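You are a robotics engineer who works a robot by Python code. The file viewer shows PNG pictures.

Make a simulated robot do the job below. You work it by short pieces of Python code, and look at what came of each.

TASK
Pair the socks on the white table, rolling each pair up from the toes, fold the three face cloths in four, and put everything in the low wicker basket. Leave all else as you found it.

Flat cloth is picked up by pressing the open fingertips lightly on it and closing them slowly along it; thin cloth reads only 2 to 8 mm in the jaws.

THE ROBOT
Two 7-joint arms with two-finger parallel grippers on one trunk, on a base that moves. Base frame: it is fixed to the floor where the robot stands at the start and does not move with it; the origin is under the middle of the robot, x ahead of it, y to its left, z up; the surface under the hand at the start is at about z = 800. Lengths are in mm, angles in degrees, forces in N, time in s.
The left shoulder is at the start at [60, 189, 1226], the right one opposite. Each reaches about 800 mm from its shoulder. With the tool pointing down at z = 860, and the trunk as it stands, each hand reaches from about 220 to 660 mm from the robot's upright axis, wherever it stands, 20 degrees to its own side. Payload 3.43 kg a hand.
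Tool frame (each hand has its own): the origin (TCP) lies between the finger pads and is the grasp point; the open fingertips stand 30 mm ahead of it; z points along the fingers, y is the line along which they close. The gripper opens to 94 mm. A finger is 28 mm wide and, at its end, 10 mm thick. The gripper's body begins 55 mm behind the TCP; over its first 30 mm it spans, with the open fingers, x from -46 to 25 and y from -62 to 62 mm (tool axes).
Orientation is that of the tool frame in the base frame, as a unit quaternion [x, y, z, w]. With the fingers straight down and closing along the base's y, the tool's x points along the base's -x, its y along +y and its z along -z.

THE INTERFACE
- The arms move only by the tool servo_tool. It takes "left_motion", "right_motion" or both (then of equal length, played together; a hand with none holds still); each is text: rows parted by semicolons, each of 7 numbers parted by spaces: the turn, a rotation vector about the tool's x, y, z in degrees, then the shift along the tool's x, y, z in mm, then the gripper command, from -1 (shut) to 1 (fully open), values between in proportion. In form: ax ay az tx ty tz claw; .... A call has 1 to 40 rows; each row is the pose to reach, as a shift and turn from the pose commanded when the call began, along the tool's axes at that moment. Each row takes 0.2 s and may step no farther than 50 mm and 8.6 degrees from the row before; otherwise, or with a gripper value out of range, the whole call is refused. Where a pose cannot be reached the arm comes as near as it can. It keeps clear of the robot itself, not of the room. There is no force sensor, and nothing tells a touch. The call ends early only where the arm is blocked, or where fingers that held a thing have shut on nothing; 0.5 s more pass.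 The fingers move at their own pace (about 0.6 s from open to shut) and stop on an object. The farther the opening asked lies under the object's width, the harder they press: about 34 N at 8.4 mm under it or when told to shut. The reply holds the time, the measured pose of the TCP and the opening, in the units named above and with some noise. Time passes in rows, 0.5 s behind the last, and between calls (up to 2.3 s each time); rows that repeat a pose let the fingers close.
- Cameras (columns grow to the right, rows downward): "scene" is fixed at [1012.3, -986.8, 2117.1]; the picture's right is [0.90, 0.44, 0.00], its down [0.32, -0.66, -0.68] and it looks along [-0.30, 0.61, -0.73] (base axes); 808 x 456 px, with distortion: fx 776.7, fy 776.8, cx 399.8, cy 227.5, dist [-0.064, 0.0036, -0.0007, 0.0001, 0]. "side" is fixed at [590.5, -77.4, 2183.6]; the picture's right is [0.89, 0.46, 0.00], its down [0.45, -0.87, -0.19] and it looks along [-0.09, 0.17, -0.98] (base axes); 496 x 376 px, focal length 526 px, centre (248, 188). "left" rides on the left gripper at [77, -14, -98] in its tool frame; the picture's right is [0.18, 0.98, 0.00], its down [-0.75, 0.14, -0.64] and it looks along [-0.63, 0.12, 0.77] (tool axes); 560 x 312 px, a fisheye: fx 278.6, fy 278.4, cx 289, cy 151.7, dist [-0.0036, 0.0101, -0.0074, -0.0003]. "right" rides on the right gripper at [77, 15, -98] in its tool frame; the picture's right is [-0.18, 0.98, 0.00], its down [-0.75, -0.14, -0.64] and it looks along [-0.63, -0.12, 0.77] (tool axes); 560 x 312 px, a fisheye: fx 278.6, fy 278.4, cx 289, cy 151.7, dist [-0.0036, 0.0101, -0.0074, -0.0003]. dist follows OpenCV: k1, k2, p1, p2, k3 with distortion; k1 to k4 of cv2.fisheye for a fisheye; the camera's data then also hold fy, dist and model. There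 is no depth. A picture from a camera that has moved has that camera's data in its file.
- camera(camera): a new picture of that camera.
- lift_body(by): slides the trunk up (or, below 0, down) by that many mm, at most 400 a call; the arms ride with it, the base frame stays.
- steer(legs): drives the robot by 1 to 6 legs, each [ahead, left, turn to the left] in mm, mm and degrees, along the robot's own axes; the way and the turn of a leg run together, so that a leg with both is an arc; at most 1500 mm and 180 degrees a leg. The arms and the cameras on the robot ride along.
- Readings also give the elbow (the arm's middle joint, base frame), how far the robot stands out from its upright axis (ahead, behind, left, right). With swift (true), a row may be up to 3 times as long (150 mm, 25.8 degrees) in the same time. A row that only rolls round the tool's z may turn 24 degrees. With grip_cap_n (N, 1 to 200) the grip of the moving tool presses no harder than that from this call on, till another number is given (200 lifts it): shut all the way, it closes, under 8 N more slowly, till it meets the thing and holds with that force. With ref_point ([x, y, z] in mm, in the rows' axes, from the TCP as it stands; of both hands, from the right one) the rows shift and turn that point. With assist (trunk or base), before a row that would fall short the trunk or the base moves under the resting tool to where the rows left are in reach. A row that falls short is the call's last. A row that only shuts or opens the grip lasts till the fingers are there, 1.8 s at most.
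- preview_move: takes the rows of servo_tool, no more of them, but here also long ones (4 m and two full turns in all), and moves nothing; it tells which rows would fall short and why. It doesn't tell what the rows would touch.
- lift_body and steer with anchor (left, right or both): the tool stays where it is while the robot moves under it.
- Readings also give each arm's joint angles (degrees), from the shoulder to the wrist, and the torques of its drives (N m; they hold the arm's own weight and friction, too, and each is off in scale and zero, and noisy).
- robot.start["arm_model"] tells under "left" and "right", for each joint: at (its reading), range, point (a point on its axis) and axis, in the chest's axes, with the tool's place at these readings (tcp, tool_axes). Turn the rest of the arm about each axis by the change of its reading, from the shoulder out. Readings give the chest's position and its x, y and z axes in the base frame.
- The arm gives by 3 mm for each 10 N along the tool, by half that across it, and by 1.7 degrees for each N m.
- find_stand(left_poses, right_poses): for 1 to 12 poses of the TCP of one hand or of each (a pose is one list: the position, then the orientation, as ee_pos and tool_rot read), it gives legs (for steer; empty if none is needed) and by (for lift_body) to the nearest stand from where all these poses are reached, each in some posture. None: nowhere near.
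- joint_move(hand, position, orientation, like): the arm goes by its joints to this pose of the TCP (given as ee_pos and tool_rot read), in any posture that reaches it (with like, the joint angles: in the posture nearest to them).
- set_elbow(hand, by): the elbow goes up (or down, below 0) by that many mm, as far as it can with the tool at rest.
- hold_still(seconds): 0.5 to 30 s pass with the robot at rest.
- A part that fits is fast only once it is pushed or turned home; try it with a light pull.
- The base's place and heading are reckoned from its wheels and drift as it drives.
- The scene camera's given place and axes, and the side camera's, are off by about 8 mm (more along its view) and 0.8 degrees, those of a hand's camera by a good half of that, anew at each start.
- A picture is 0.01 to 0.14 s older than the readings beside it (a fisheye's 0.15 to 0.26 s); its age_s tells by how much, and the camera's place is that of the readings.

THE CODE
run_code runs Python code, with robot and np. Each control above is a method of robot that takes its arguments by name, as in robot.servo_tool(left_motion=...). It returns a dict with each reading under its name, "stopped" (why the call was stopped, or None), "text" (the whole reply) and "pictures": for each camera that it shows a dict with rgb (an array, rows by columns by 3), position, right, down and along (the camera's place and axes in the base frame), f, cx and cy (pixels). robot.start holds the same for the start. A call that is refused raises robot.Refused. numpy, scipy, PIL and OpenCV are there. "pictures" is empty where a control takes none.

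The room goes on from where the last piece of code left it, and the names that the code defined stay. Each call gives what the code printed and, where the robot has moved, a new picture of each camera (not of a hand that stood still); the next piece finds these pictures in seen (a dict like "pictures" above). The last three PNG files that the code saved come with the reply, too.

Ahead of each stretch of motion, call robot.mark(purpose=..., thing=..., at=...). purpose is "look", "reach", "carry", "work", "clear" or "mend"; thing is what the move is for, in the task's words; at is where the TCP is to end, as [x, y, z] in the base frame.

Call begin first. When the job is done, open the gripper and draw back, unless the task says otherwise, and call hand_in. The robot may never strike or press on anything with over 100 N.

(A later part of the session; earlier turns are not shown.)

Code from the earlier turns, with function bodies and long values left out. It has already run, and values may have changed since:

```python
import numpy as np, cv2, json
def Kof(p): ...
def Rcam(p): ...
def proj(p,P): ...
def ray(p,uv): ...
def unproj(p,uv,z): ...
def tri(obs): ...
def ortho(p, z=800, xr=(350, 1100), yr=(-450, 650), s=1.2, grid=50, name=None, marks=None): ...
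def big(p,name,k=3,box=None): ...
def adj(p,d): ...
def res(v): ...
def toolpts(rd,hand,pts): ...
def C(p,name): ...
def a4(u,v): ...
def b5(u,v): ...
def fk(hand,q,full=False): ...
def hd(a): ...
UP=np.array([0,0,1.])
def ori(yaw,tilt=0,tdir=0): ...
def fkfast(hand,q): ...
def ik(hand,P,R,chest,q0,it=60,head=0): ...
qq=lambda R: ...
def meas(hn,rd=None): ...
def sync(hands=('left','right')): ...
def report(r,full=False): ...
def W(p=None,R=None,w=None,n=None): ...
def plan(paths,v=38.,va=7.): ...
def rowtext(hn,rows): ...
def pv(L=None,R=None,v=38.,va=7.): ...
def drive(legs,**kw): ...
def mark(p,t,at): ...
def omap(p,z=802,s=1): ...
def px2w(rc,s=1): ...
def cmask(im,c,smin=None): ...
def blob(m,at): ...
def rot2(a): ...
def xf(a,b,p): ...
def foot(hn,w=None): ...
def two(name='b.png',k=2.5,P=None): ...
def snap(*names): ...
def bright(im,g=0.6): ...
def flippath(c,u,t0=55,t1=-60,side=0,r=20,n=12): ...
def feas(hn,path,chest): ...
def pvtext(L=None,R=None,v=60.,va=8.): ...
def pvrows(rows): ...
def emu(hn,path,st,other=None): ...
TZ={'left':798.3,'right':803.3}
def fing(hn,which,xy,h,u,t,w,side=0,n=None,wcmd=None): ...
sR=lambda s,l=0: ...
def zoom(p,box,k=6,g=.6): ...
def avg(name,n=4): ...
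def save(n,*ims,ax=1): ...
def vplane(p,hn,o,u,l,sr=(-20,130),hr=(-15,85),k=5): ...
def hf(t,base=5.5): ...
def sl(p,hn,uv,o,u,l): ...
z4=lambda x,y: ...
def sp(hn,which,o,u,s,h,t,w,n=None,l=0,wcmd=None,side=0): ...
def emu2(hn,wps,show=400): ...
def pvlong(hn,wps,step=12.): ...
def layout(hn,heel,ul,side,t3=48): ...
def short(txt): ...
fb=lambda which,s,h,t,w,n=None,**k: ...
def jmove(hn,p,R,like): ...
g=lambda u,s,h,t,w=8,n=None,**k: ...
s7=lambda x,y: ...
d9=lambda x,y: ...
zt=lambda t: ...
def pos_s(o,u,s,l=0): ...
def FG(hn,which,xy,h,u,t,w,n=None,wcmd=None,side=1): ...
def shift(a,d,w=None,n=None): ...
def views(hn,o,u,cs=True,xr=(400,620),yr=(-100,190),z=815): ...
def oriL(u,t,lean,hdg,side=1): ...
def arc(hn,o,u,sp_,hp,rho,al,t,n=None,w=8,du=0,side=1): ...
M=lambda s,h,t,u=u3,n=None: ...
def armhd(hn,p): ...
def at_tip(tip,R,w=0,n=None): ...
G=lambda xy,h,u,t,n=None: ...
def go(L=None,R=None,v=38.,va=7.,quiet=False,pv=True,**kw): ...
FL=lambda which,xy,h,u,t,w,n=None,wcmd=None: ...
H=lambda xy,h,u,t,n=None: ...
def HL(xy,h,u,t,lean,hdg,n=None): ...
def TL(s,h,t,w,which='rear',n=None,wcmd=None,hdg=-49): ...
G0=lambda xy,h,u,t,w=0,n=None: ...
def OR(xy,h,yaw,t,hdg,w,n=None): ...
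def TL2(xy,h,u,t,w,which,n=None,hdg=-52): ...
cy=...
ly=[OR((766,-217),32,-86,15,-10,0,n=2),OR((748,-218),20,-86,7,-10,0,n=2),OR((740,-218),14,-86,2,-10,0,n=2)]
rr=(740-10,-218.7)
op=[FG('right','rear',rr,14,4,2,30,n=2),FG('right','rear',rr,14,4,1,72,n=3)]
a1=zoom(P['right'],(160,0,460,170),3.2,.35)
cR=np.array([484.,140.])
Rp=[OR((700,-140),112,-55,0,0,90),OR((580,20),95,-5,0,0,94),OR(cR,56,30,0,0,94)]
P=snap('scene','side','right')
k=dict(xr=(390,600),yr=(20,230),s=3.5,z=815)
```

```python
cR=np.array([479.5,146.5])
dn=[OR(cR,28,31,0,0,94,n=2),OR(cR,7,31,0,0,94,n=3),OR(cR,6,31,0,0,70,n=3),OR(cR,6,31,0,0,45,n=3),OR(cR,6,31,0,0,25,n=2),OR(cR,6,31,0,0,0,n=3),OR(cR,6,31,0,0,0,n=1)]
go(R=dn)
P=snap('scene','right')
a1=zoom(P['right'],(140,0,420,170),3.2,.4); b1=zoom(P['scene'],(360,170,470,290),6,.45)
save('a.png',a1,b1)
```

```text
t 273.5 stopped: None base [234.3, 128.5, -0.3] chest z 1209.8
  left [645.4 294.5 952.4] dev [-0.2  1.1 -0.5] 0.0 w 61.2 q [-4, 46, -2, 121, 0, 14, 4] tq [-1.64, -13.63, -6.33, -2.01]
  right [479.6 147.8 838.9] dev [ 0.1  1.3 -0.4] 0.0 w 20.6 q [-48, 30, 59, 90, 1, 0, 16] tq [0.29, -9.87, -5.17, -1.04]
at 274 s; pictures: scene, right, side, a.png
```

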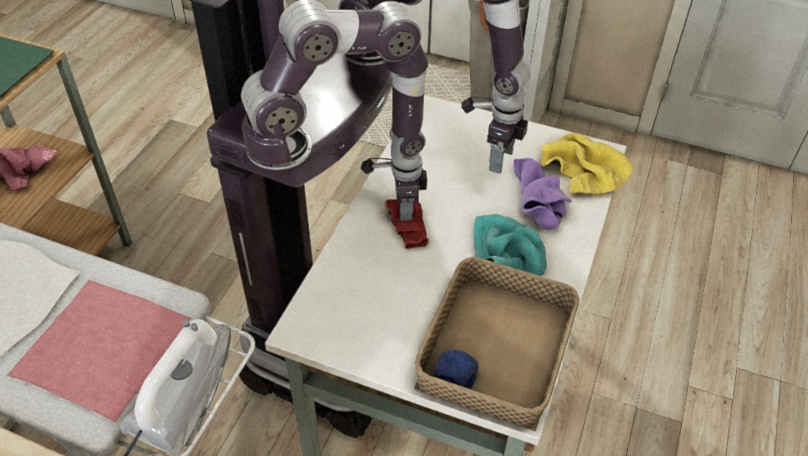

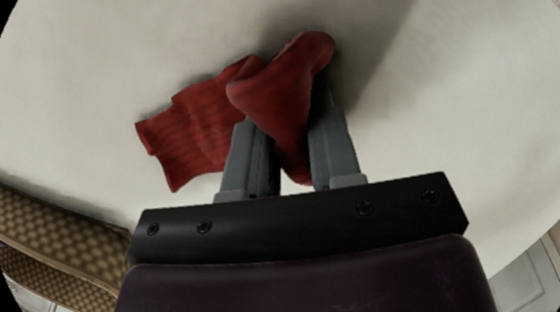

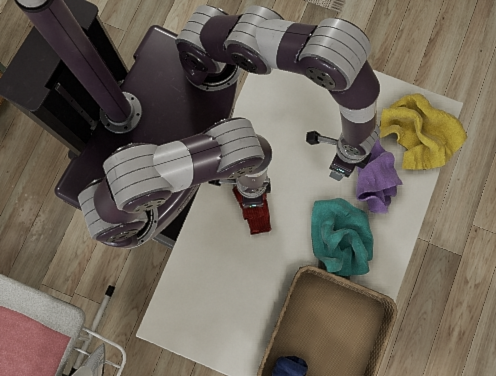

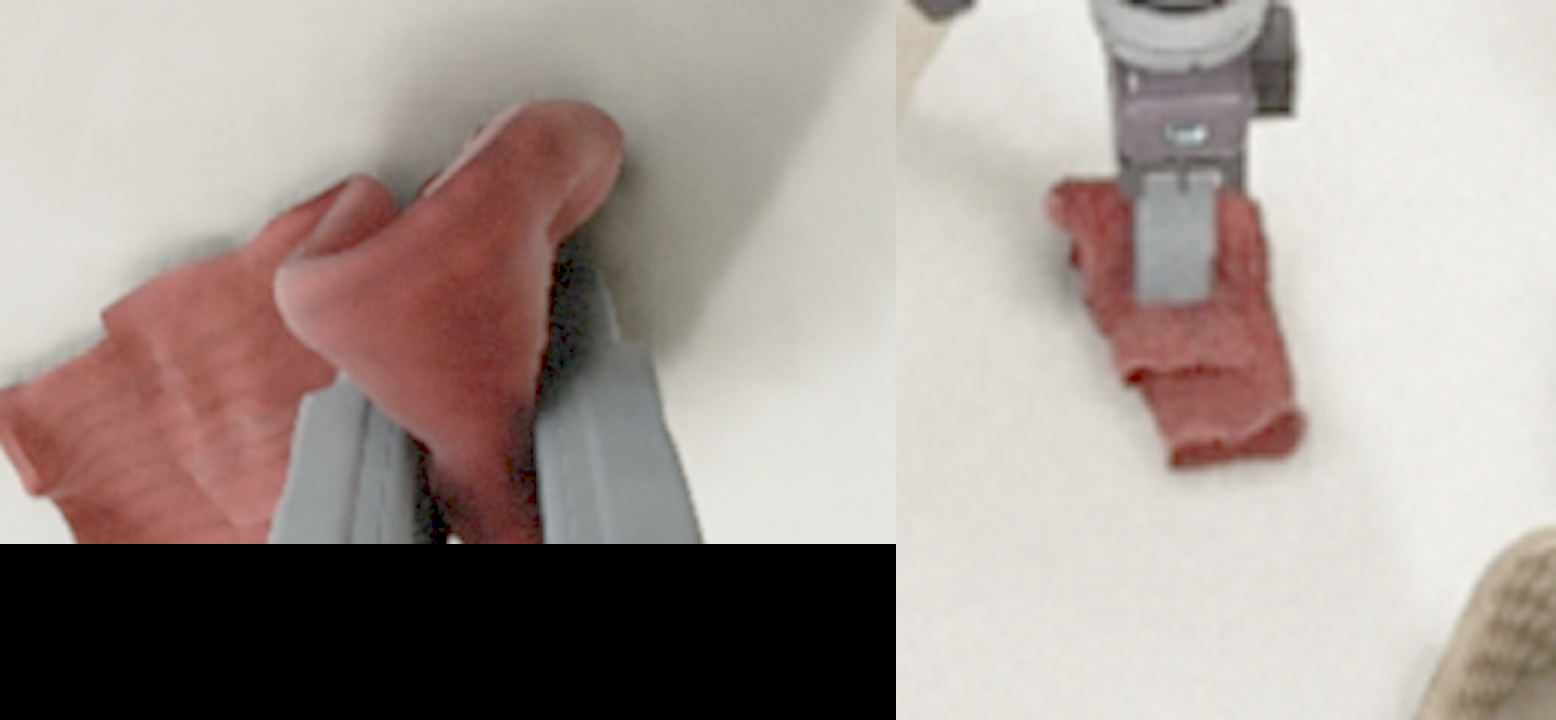

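```python
cy=[OR((490,135),45,28,0,0,0,n=2),OR((545,65),130,5,0,0,0),OR((660,-70),165,-40,6,-5,0),OR((800,-175),160,-80,16,-12,0),OR((884,-205),122,-86,25,-10,0),OR((886,-206),86,-86,25,-10,0,n=2),OR((866,-208),62,-86,22,-10,0,n=2)]
ly=[OR((845,-210),40,-86,16,-10,0,n=2),OR((829,-211),23,-86,8,-10,0,n=2),OR((822,-212),14,-86,3,-10,0,n=2)]
rr=(822-10,-212.7)
op=[FG('right','rear',rr,14,4,3,30,n=2),FG('right','rear',rr,13,4,4,76,n=3)]
print(pvtext(R=cy+ly+op,v=42,va=7.5))
mark('carry','red roll',ly[-1]['p'])
go(R=cy,v=42,va=7.5)
P=snap('scene','right')
save('a.png',zoom(P['right'],(160,0,420,170),3.2,.4),zoom(P['scene'],(450,300,570,420),6,.45))
```

```text
(37 rows) every row is in reach
t 279.2 stopped: None base [234.3, 128.5, -0.3] chest z 1210.5
  left [645.4 293.2 952.7] dev [-0.2 -0.2 -0.2] 0.0 w 61.2 q [-4, 46, -2, 122, 0, 14, 4] tq [-1.43, -13.14, -6.47, -2.37]
  right [ 854.7 -205.9  892.6] dev [-0.2  0.1 -0.5] 0.2 w 19.4 q [15, 58, 32, 47, 5, 21, 66] tq [0.12, -16.79, -9.85, -5.02]
at 279 s; pictures: scene, right, side, a.png
```

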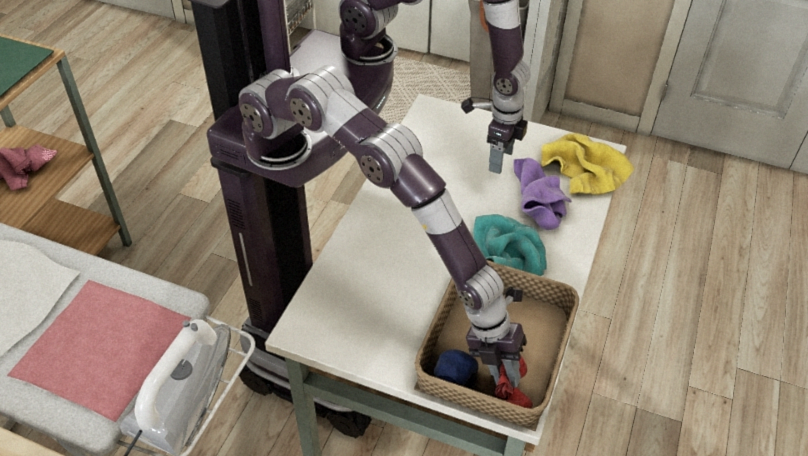

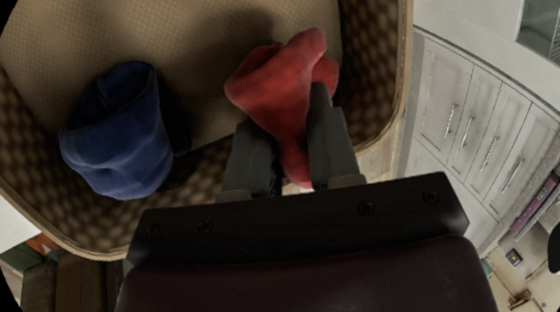

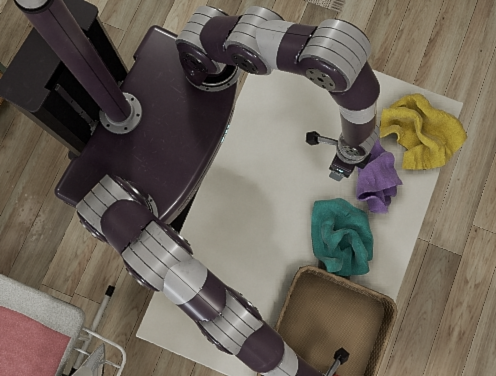

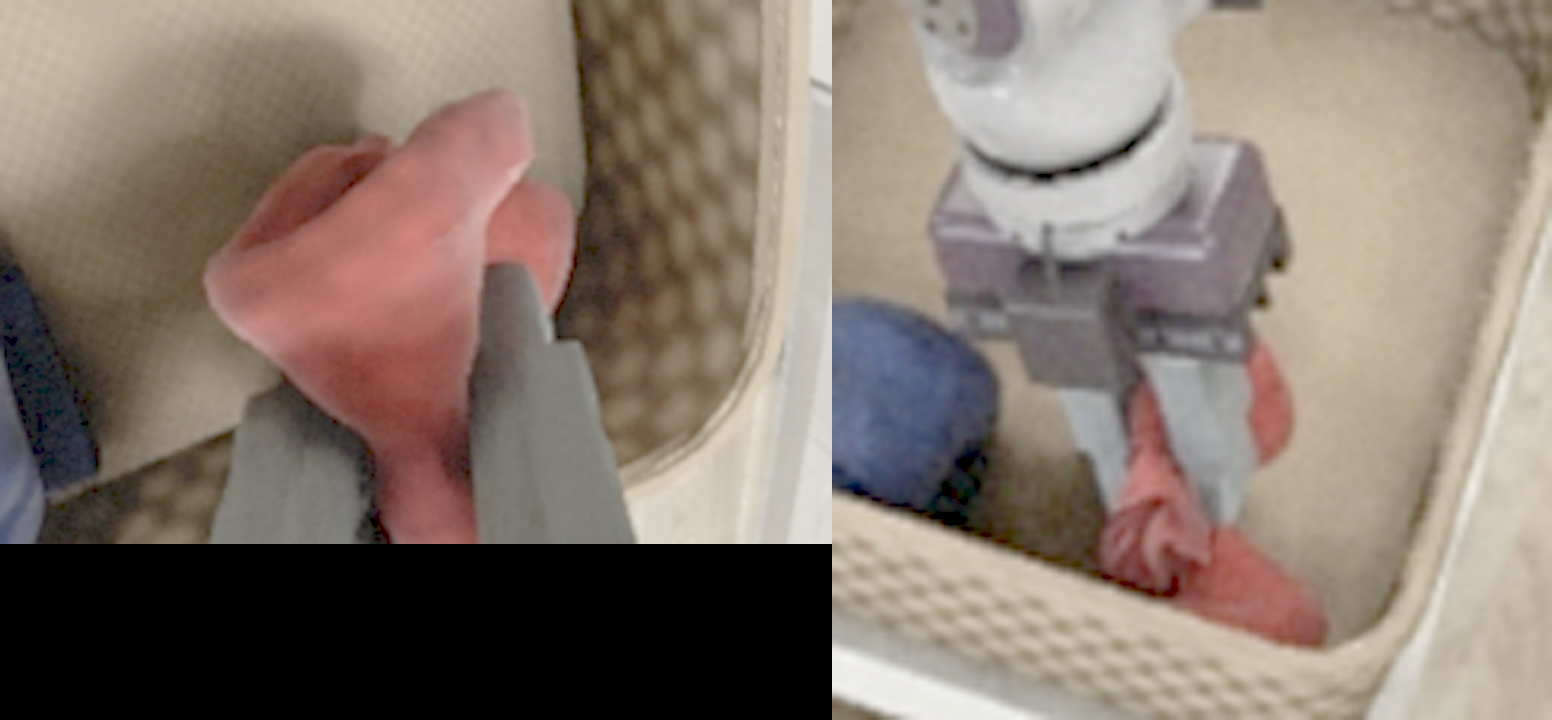

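```python
go(R=ly,quiet=True)
mark('clear','red roll',op[-1]['p']+UP*60)
go(R=op)
P=snap('scene','right')
a1=zoom(P['right'],(100,0,460,170),2.7,.35)
go(R=[FG('right','rear',rr,40,4,5,80,n=3),FG('right','rear',(808,-208),88,4,10,80,n=2)])
P=snap('scene','right')
save('a.png',a1,zoom(P['right'],(100,0,460,170),2.7,.35))
save('b.png',zoom(P['scene'],(420,300,570,430),6,.45))
```

```text
t 282.5 stopped: None base [234.3, 128.5, -0.3] chest z 1209.0
  left [645.3 293.2 952.8] dev [-0.3 -0.2 -0.1] 0.0 w 61.2 q [-4, 46, -2, 122, 0, 14, 4] tq [-1.42, -13.19, -6.46, -2.79]
  right [ 847.9 -210.   848.4] dev [ 0.2  0.2 -0.5] 0.3 w 76.3 q [16, 88, 5, 30, 2, 53, 69] tq [0.57, -18.48, -9.35, -5.35]
t 284.3 stopped: None base [234.3, 128.5, -0.3] chest z 1209.0
  left [645.3 293.4 952.8] dev [-0.3  0.  -0.1] 0.0 w 61.2 q [-4, 46, -2, 122, 0, 14, 4] tq [-1.45, -13.06, -6.3, -2.29]
  right [ 842.2 -205.1  927.3] dev [ 0.1  0.5 -0.5] 0.1 w 79.5 q [16, 62, 18, 50, 5, 41, 66] tq [0.54, -17.47, -10.32, -5.1]
at 284 s; pictures: scene, right, side, a.png, b.png
```

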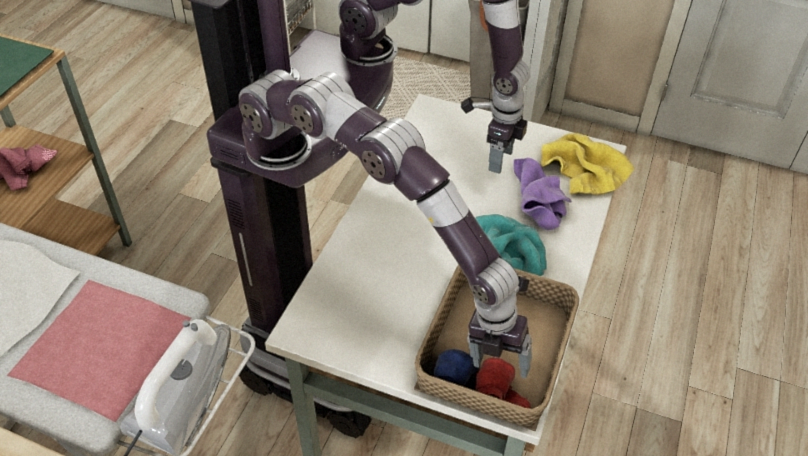

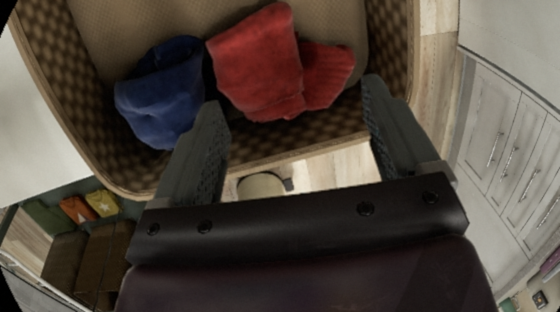

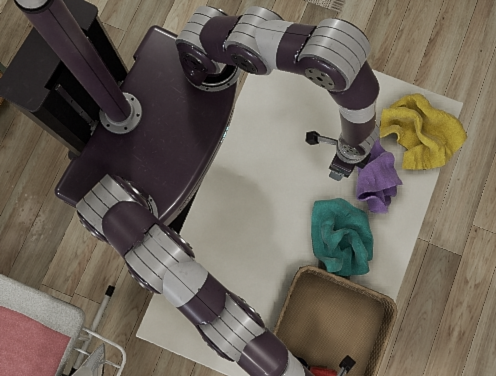

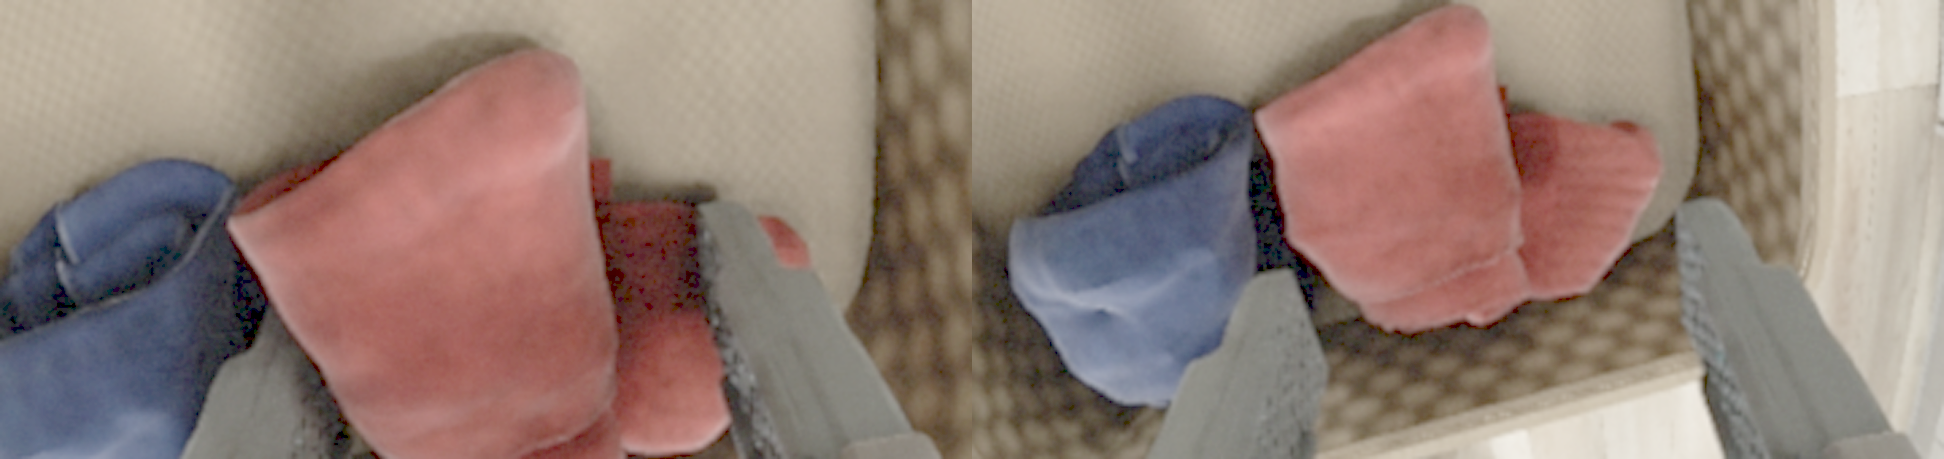

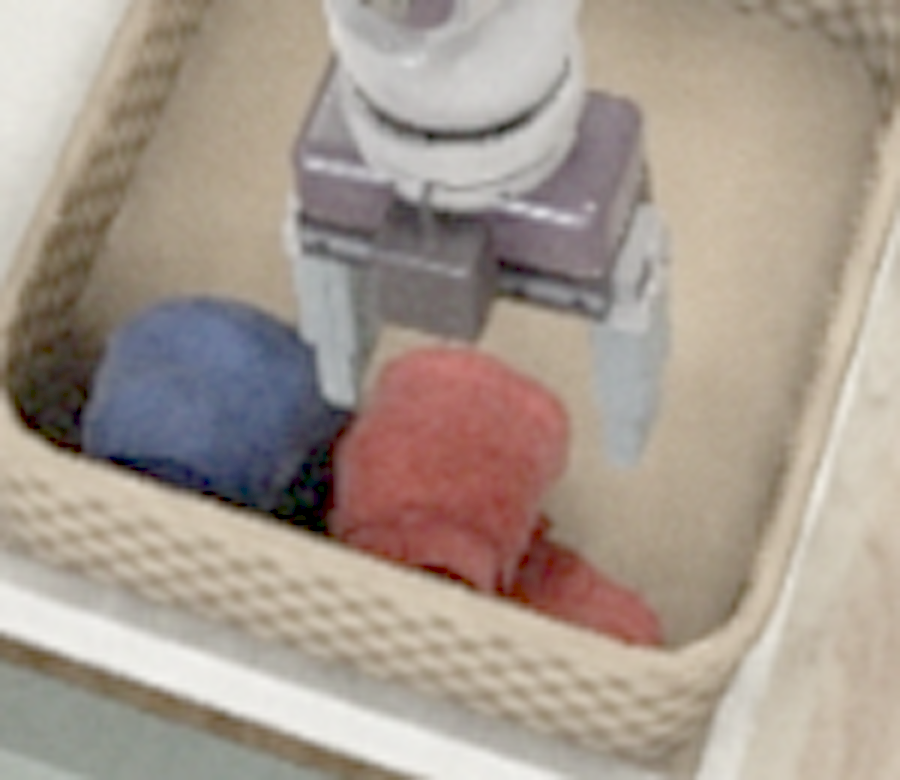

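```python
P={n:avg(n,6) for n in('scene','side','left')}
k=dict(xr=(600,860),yr=(30,290),s=3.2,z=815)
save('a.png',bright(ortho(C(P['side'],'side'),**k),.55),bright(ortho(C(P['scene'],'scene'),**k),.55))
save('b.png',zoom(P['left'],(40,0,250,180),5.5,.5),zoom(P['scene'],(462,200,560,290),7,.55))
```

```text
at 284 s; pictures: a.png, b.png
```

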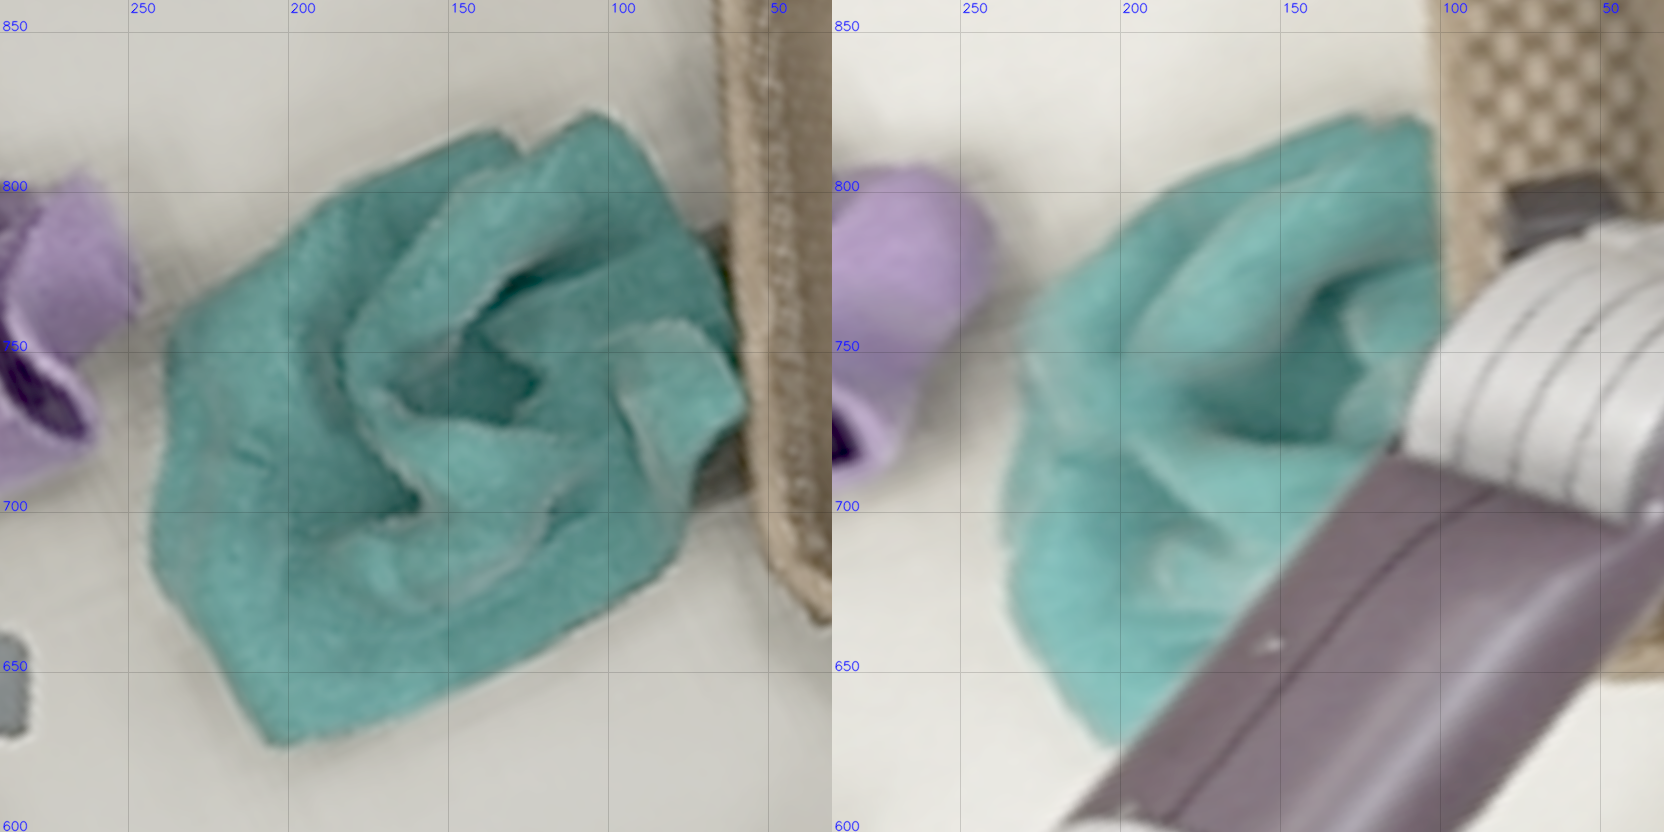

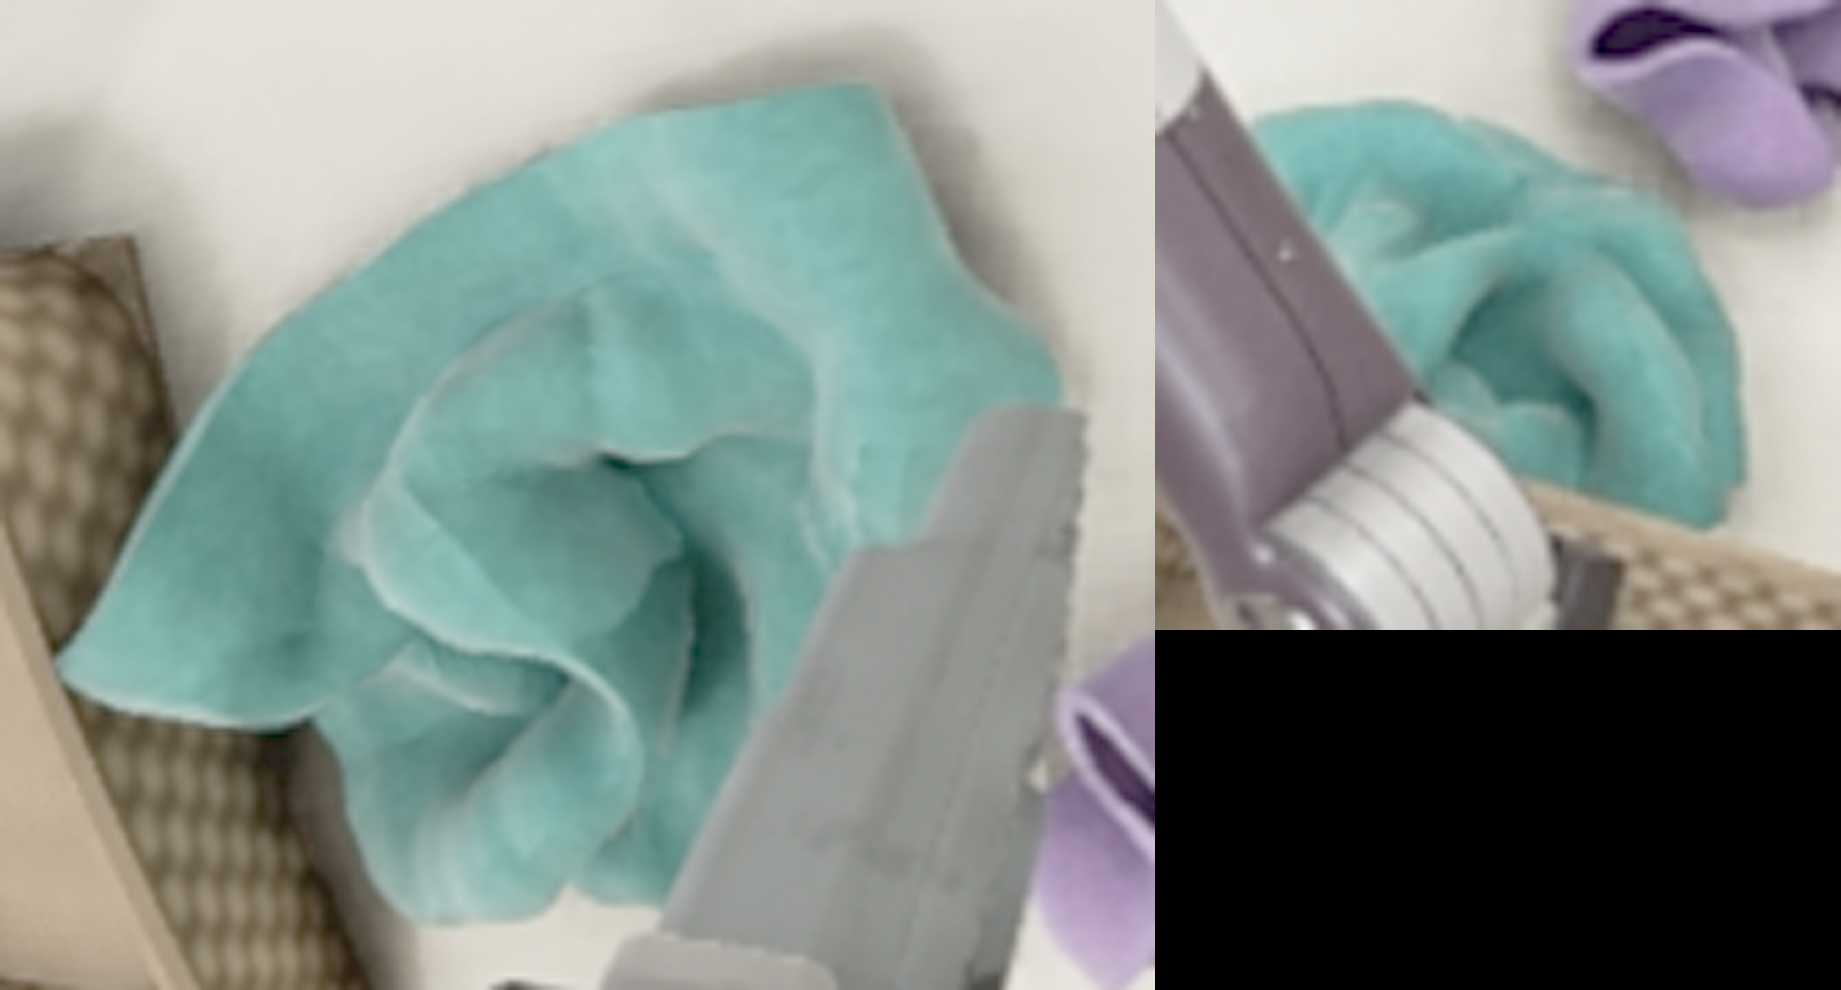

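```python
sd=C(P['side'],'side'); sc=C(P['scene'],'scene')
def T2(uv,xy,z=815,cam='left'): return tri([(P[cam],np.array(uv)-.5),(sd,proj(sd,[xy[0],xy[1],z])[0])])
print('A',T2((198.5,16),(627,204)))
print('B',T2((50.9,122.2),(733,57)))
print('m1',T2((139,28.2),(648,143)))
print('m2',T2((85.5,65),(685,79)))
print('m3',T2((97,131),(748,98)))
print('l1',T2((232,68),(682,243)))
k=dict(xr=(610,930),yr=(230,620),s=2.2,z=815)
save('a.png',bright(ortho(sd,**k),.55),bright(ortho(sc,**k),.55))
save('b.png',zoom(P['left'],(220,60,500,230),5.5,.5))
```

```text
A (array([628.8, 207.2, 802.8]), [1.6, 1.6])
B (array([727.9,  52.4, 862.8]), [0.0, 0.0])
m1 (array([647.7, 145. , 799.5]), [1.1, 1.1])
m2 (array([684.9,  79.2, 812.1]), [0.3, 0.3])
m3 (array([747.6,  96.8, 839.6]), [3.1, 3.1])
l1 (array([681.5, 244.8, 800.2]), [2.3, 2.3])
at 284 s; pictures: a.png, b.png
```

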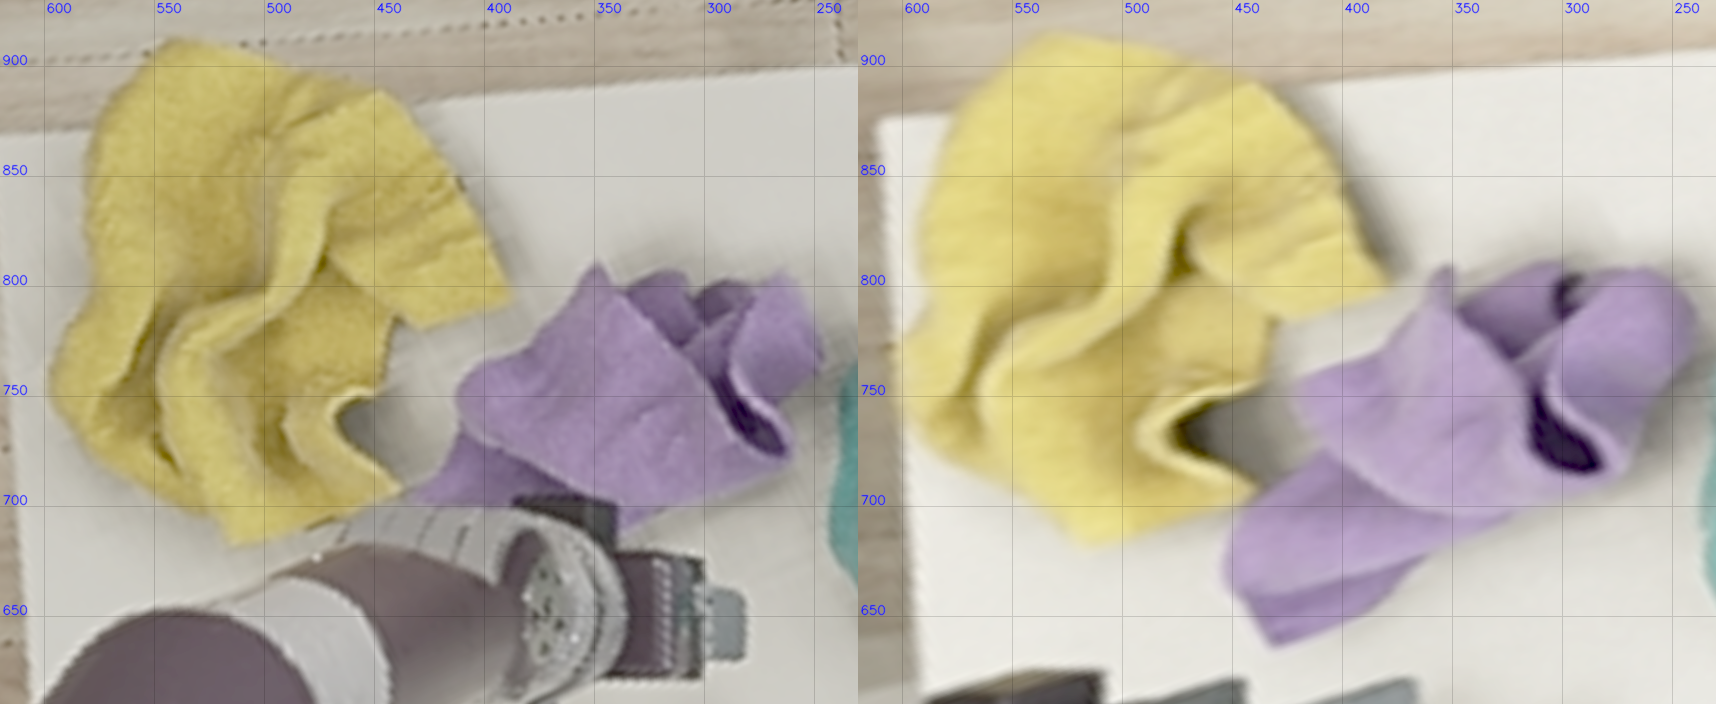

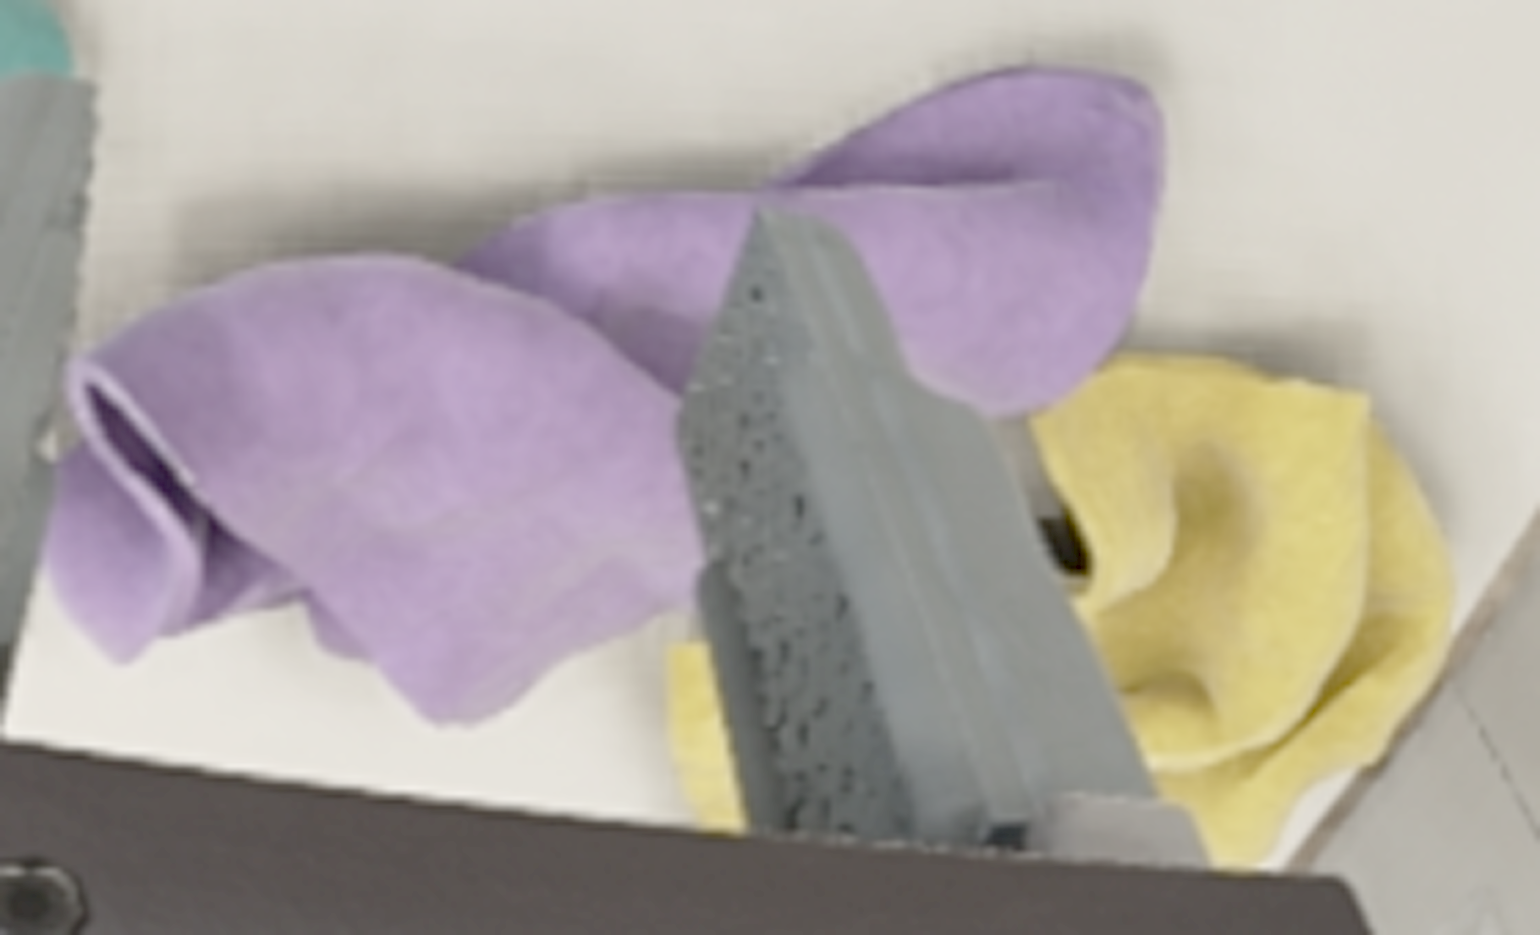

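```python
A=np.array([629,207.]); uA=-18
def OT(hn,xy,h,yaw,t=0,hdg=0,w=0,n=None): return at_tip(np.array([xy[0],xy[1],TZ[hn]+h]),ori(yaw,t,hdg),w,n)
Lp=[OT('left',(645,255),90,-55,w=56),FG('left','front',pos_s(A,uA,43),38,uA,2,50)]
Rp=[OT('right',(745,-120),125,-62,5,-10,60),OT('right',(625,-20),110,-35,0,0,50)]
print(pvtext(L=Lp,R=Rp,v=38,va=7))
mark('reach','teal face cloth',Lp[-1]['p'])
go(L=Lp,R=Rp,va=8)
P=snap('scene','side','left','right')
k=dict(xr=(590,790),yr=(90,290),s=3.6,z=802)
save('a.png',zoom(P['left'],(130,0,450,170),3.2,.5),bright(ortho(P['left'],marks=foot('left'),**k),.5))
save('b.png',zoom(P['scene'],(420,300,570,430),6,.45),zoom(P['right'],(280,0,560,200),3.5,.5))
```

```text
(16 rows) every row is in reach
t 287.7 stopped: None base [234.3, 128.5, -0.3] chest z 1209.7
  left [645.2 202.2 865.5] dev [0.1 0.4 0.1] 0.2 w 49.3 q [-18, 58, 4, 110, -2, 6, -88] tq [-1.02, -15.45, -6.4, -1.2]
  right [625.2 -19.7 943.2] dev [ 0.2  0.3 -0.1] 0.2 w 49.3 q [-7, 24, 38, 101, -1, 17, 42] tq [1.22, -10.75, -6.88, -2.45]
at 288 s; pictures: scene, right, left, side, a.png, b.png
```

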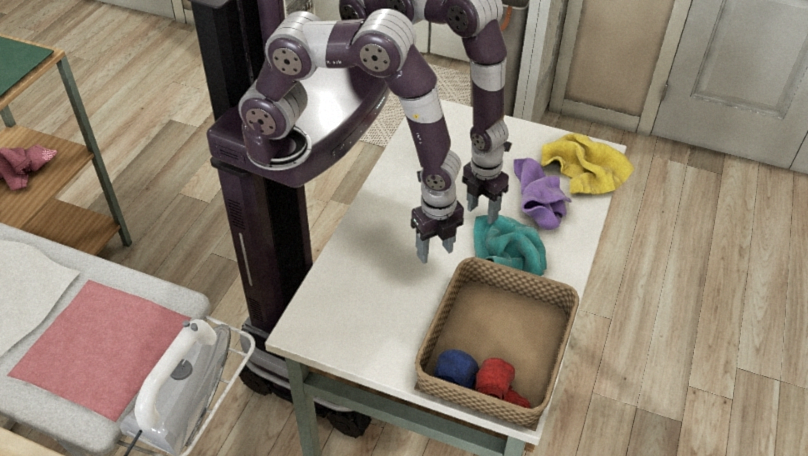

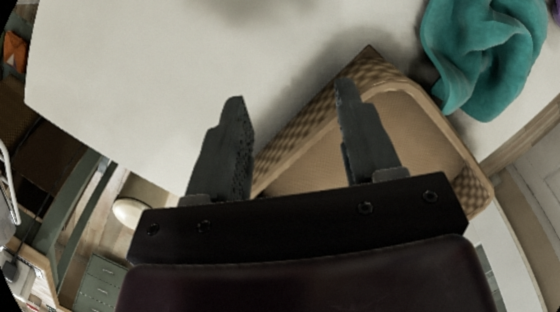

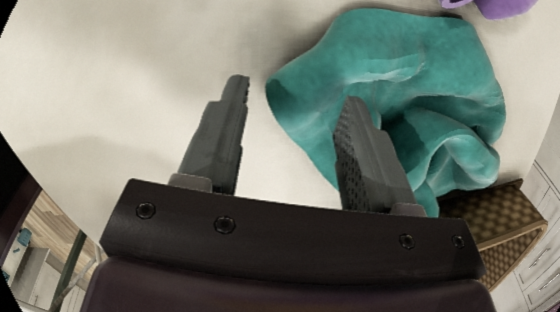

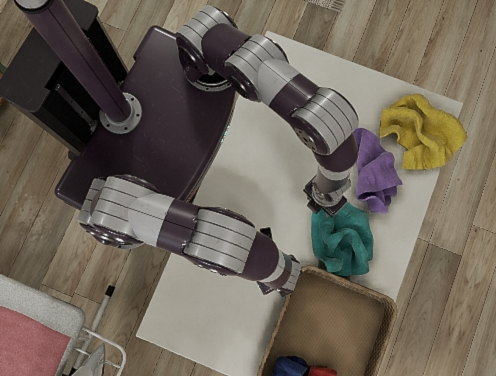

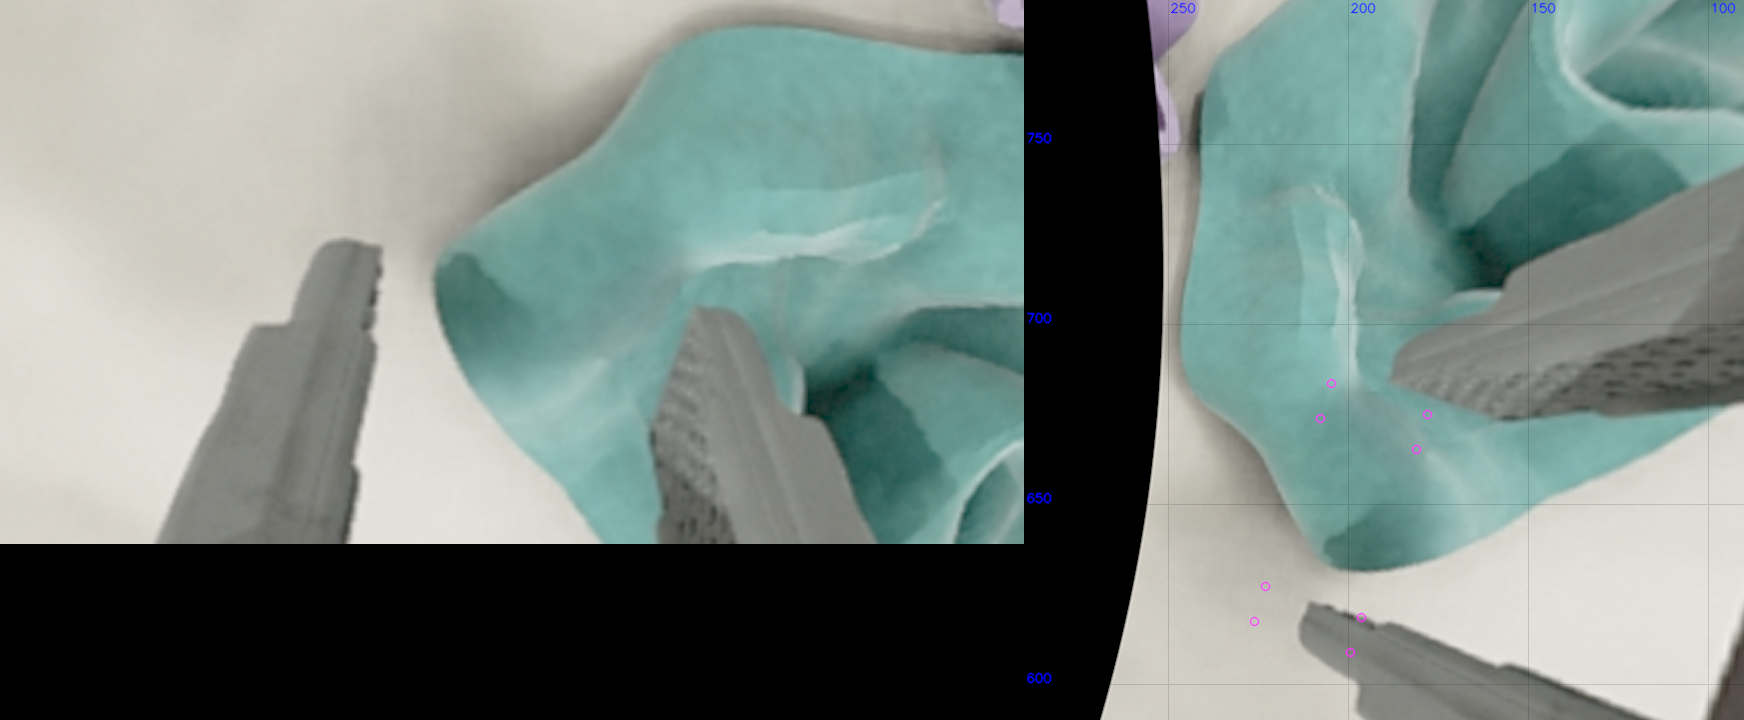

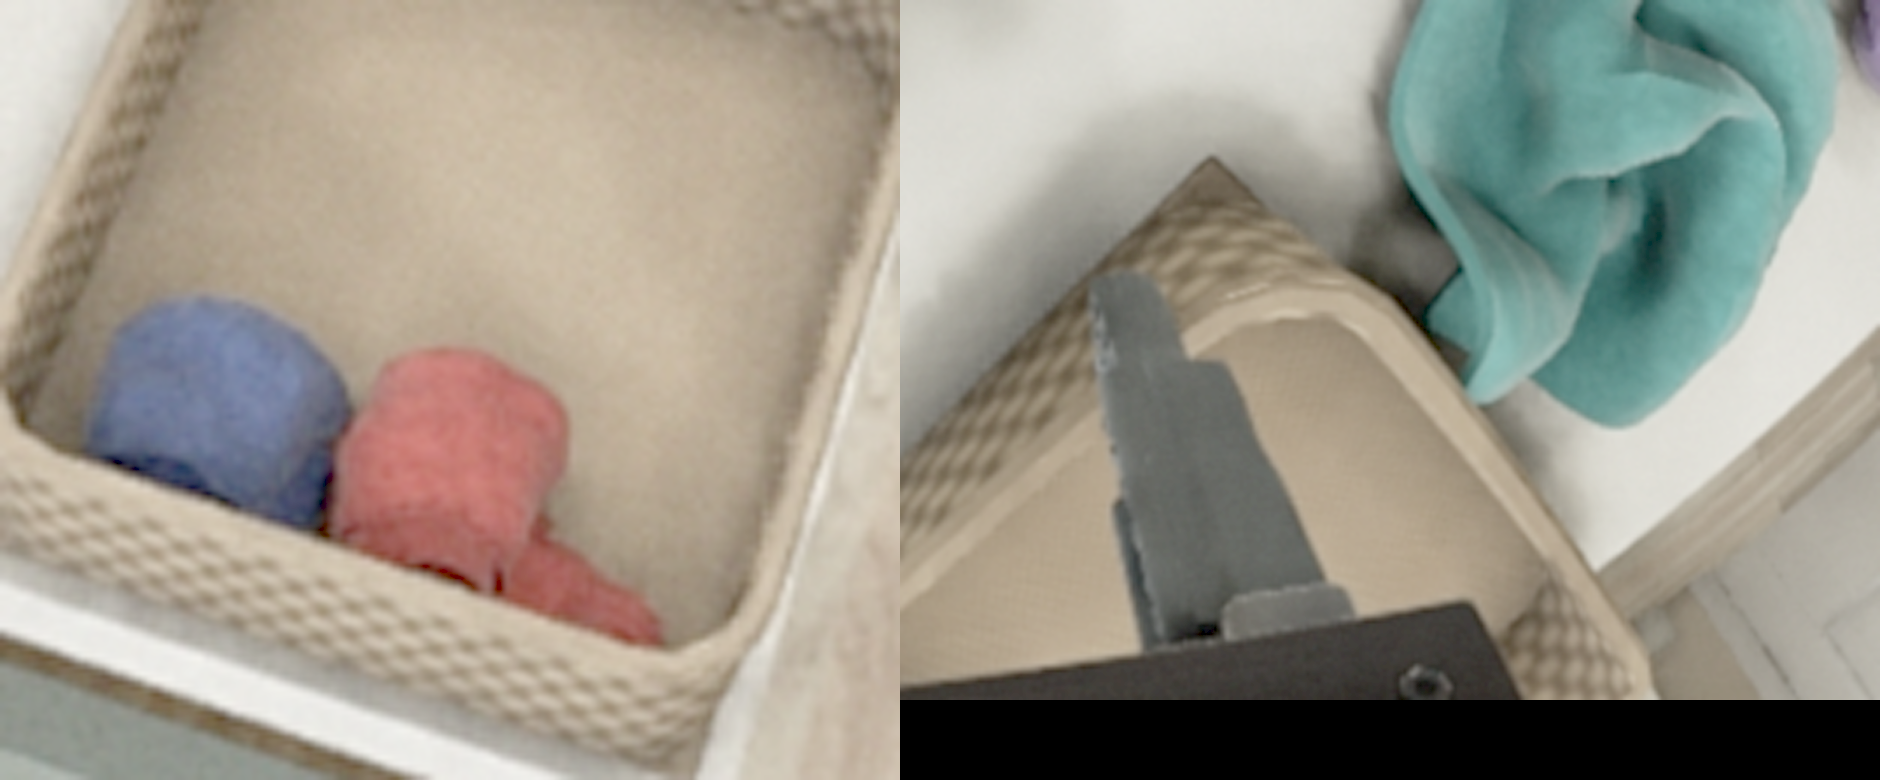

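```python
def pinch(hn,tip,u,d=42,out=6,hin=1.,side=1,t=2.5,hov=16):
    xy=pos_s(tip,u,d); w=d+out; F=lambda h,w_,n,wc=None: fing(hn,'front',xy,h,u,t,w_,side=side,n=n,wcmd=wc)
    return [F(hov,w,2),F(hin+.5,w,3),F(hin,w*.6,2),F(hin-.5,w*.25,3),F(hin-.8,4,2,0),F(hin-.8,4,1,0)]
A=np.array([631,205.5])
pa=pinch('left',A,uA,d=40,out=7)
go(L=pa+[FG('left','mid',pos_s(A,uA,34),22,uA,0,4,n=2,wcmd=0)],grip_cap_n=12)
P=snap('left')
save('a.png',zoom(P['left'],(190,0,450,170),4,.5))
```

```text
t 291.1 stopped: None base [234.3, 128.5, -0.3] chest z 1209.6
  left [662.9 195.1 850. ] dev [-0.4  0.1 -0.3] 0.2 w 8.4 q [-18, 63, 3, 103, 1, 11, -90] tq [-1.32, -14.88, -7.21, -1.76]
  right [624.8 -20.  943.4] dev [-0.2  0.   0.1] 0.3 w 49.3 q [-7, 24, 38, 101, -1, 17, 42] tq [0.29, -10.44, -6.91, -2.63]
at 291 s; pictures: scene, left, side, a.png
```

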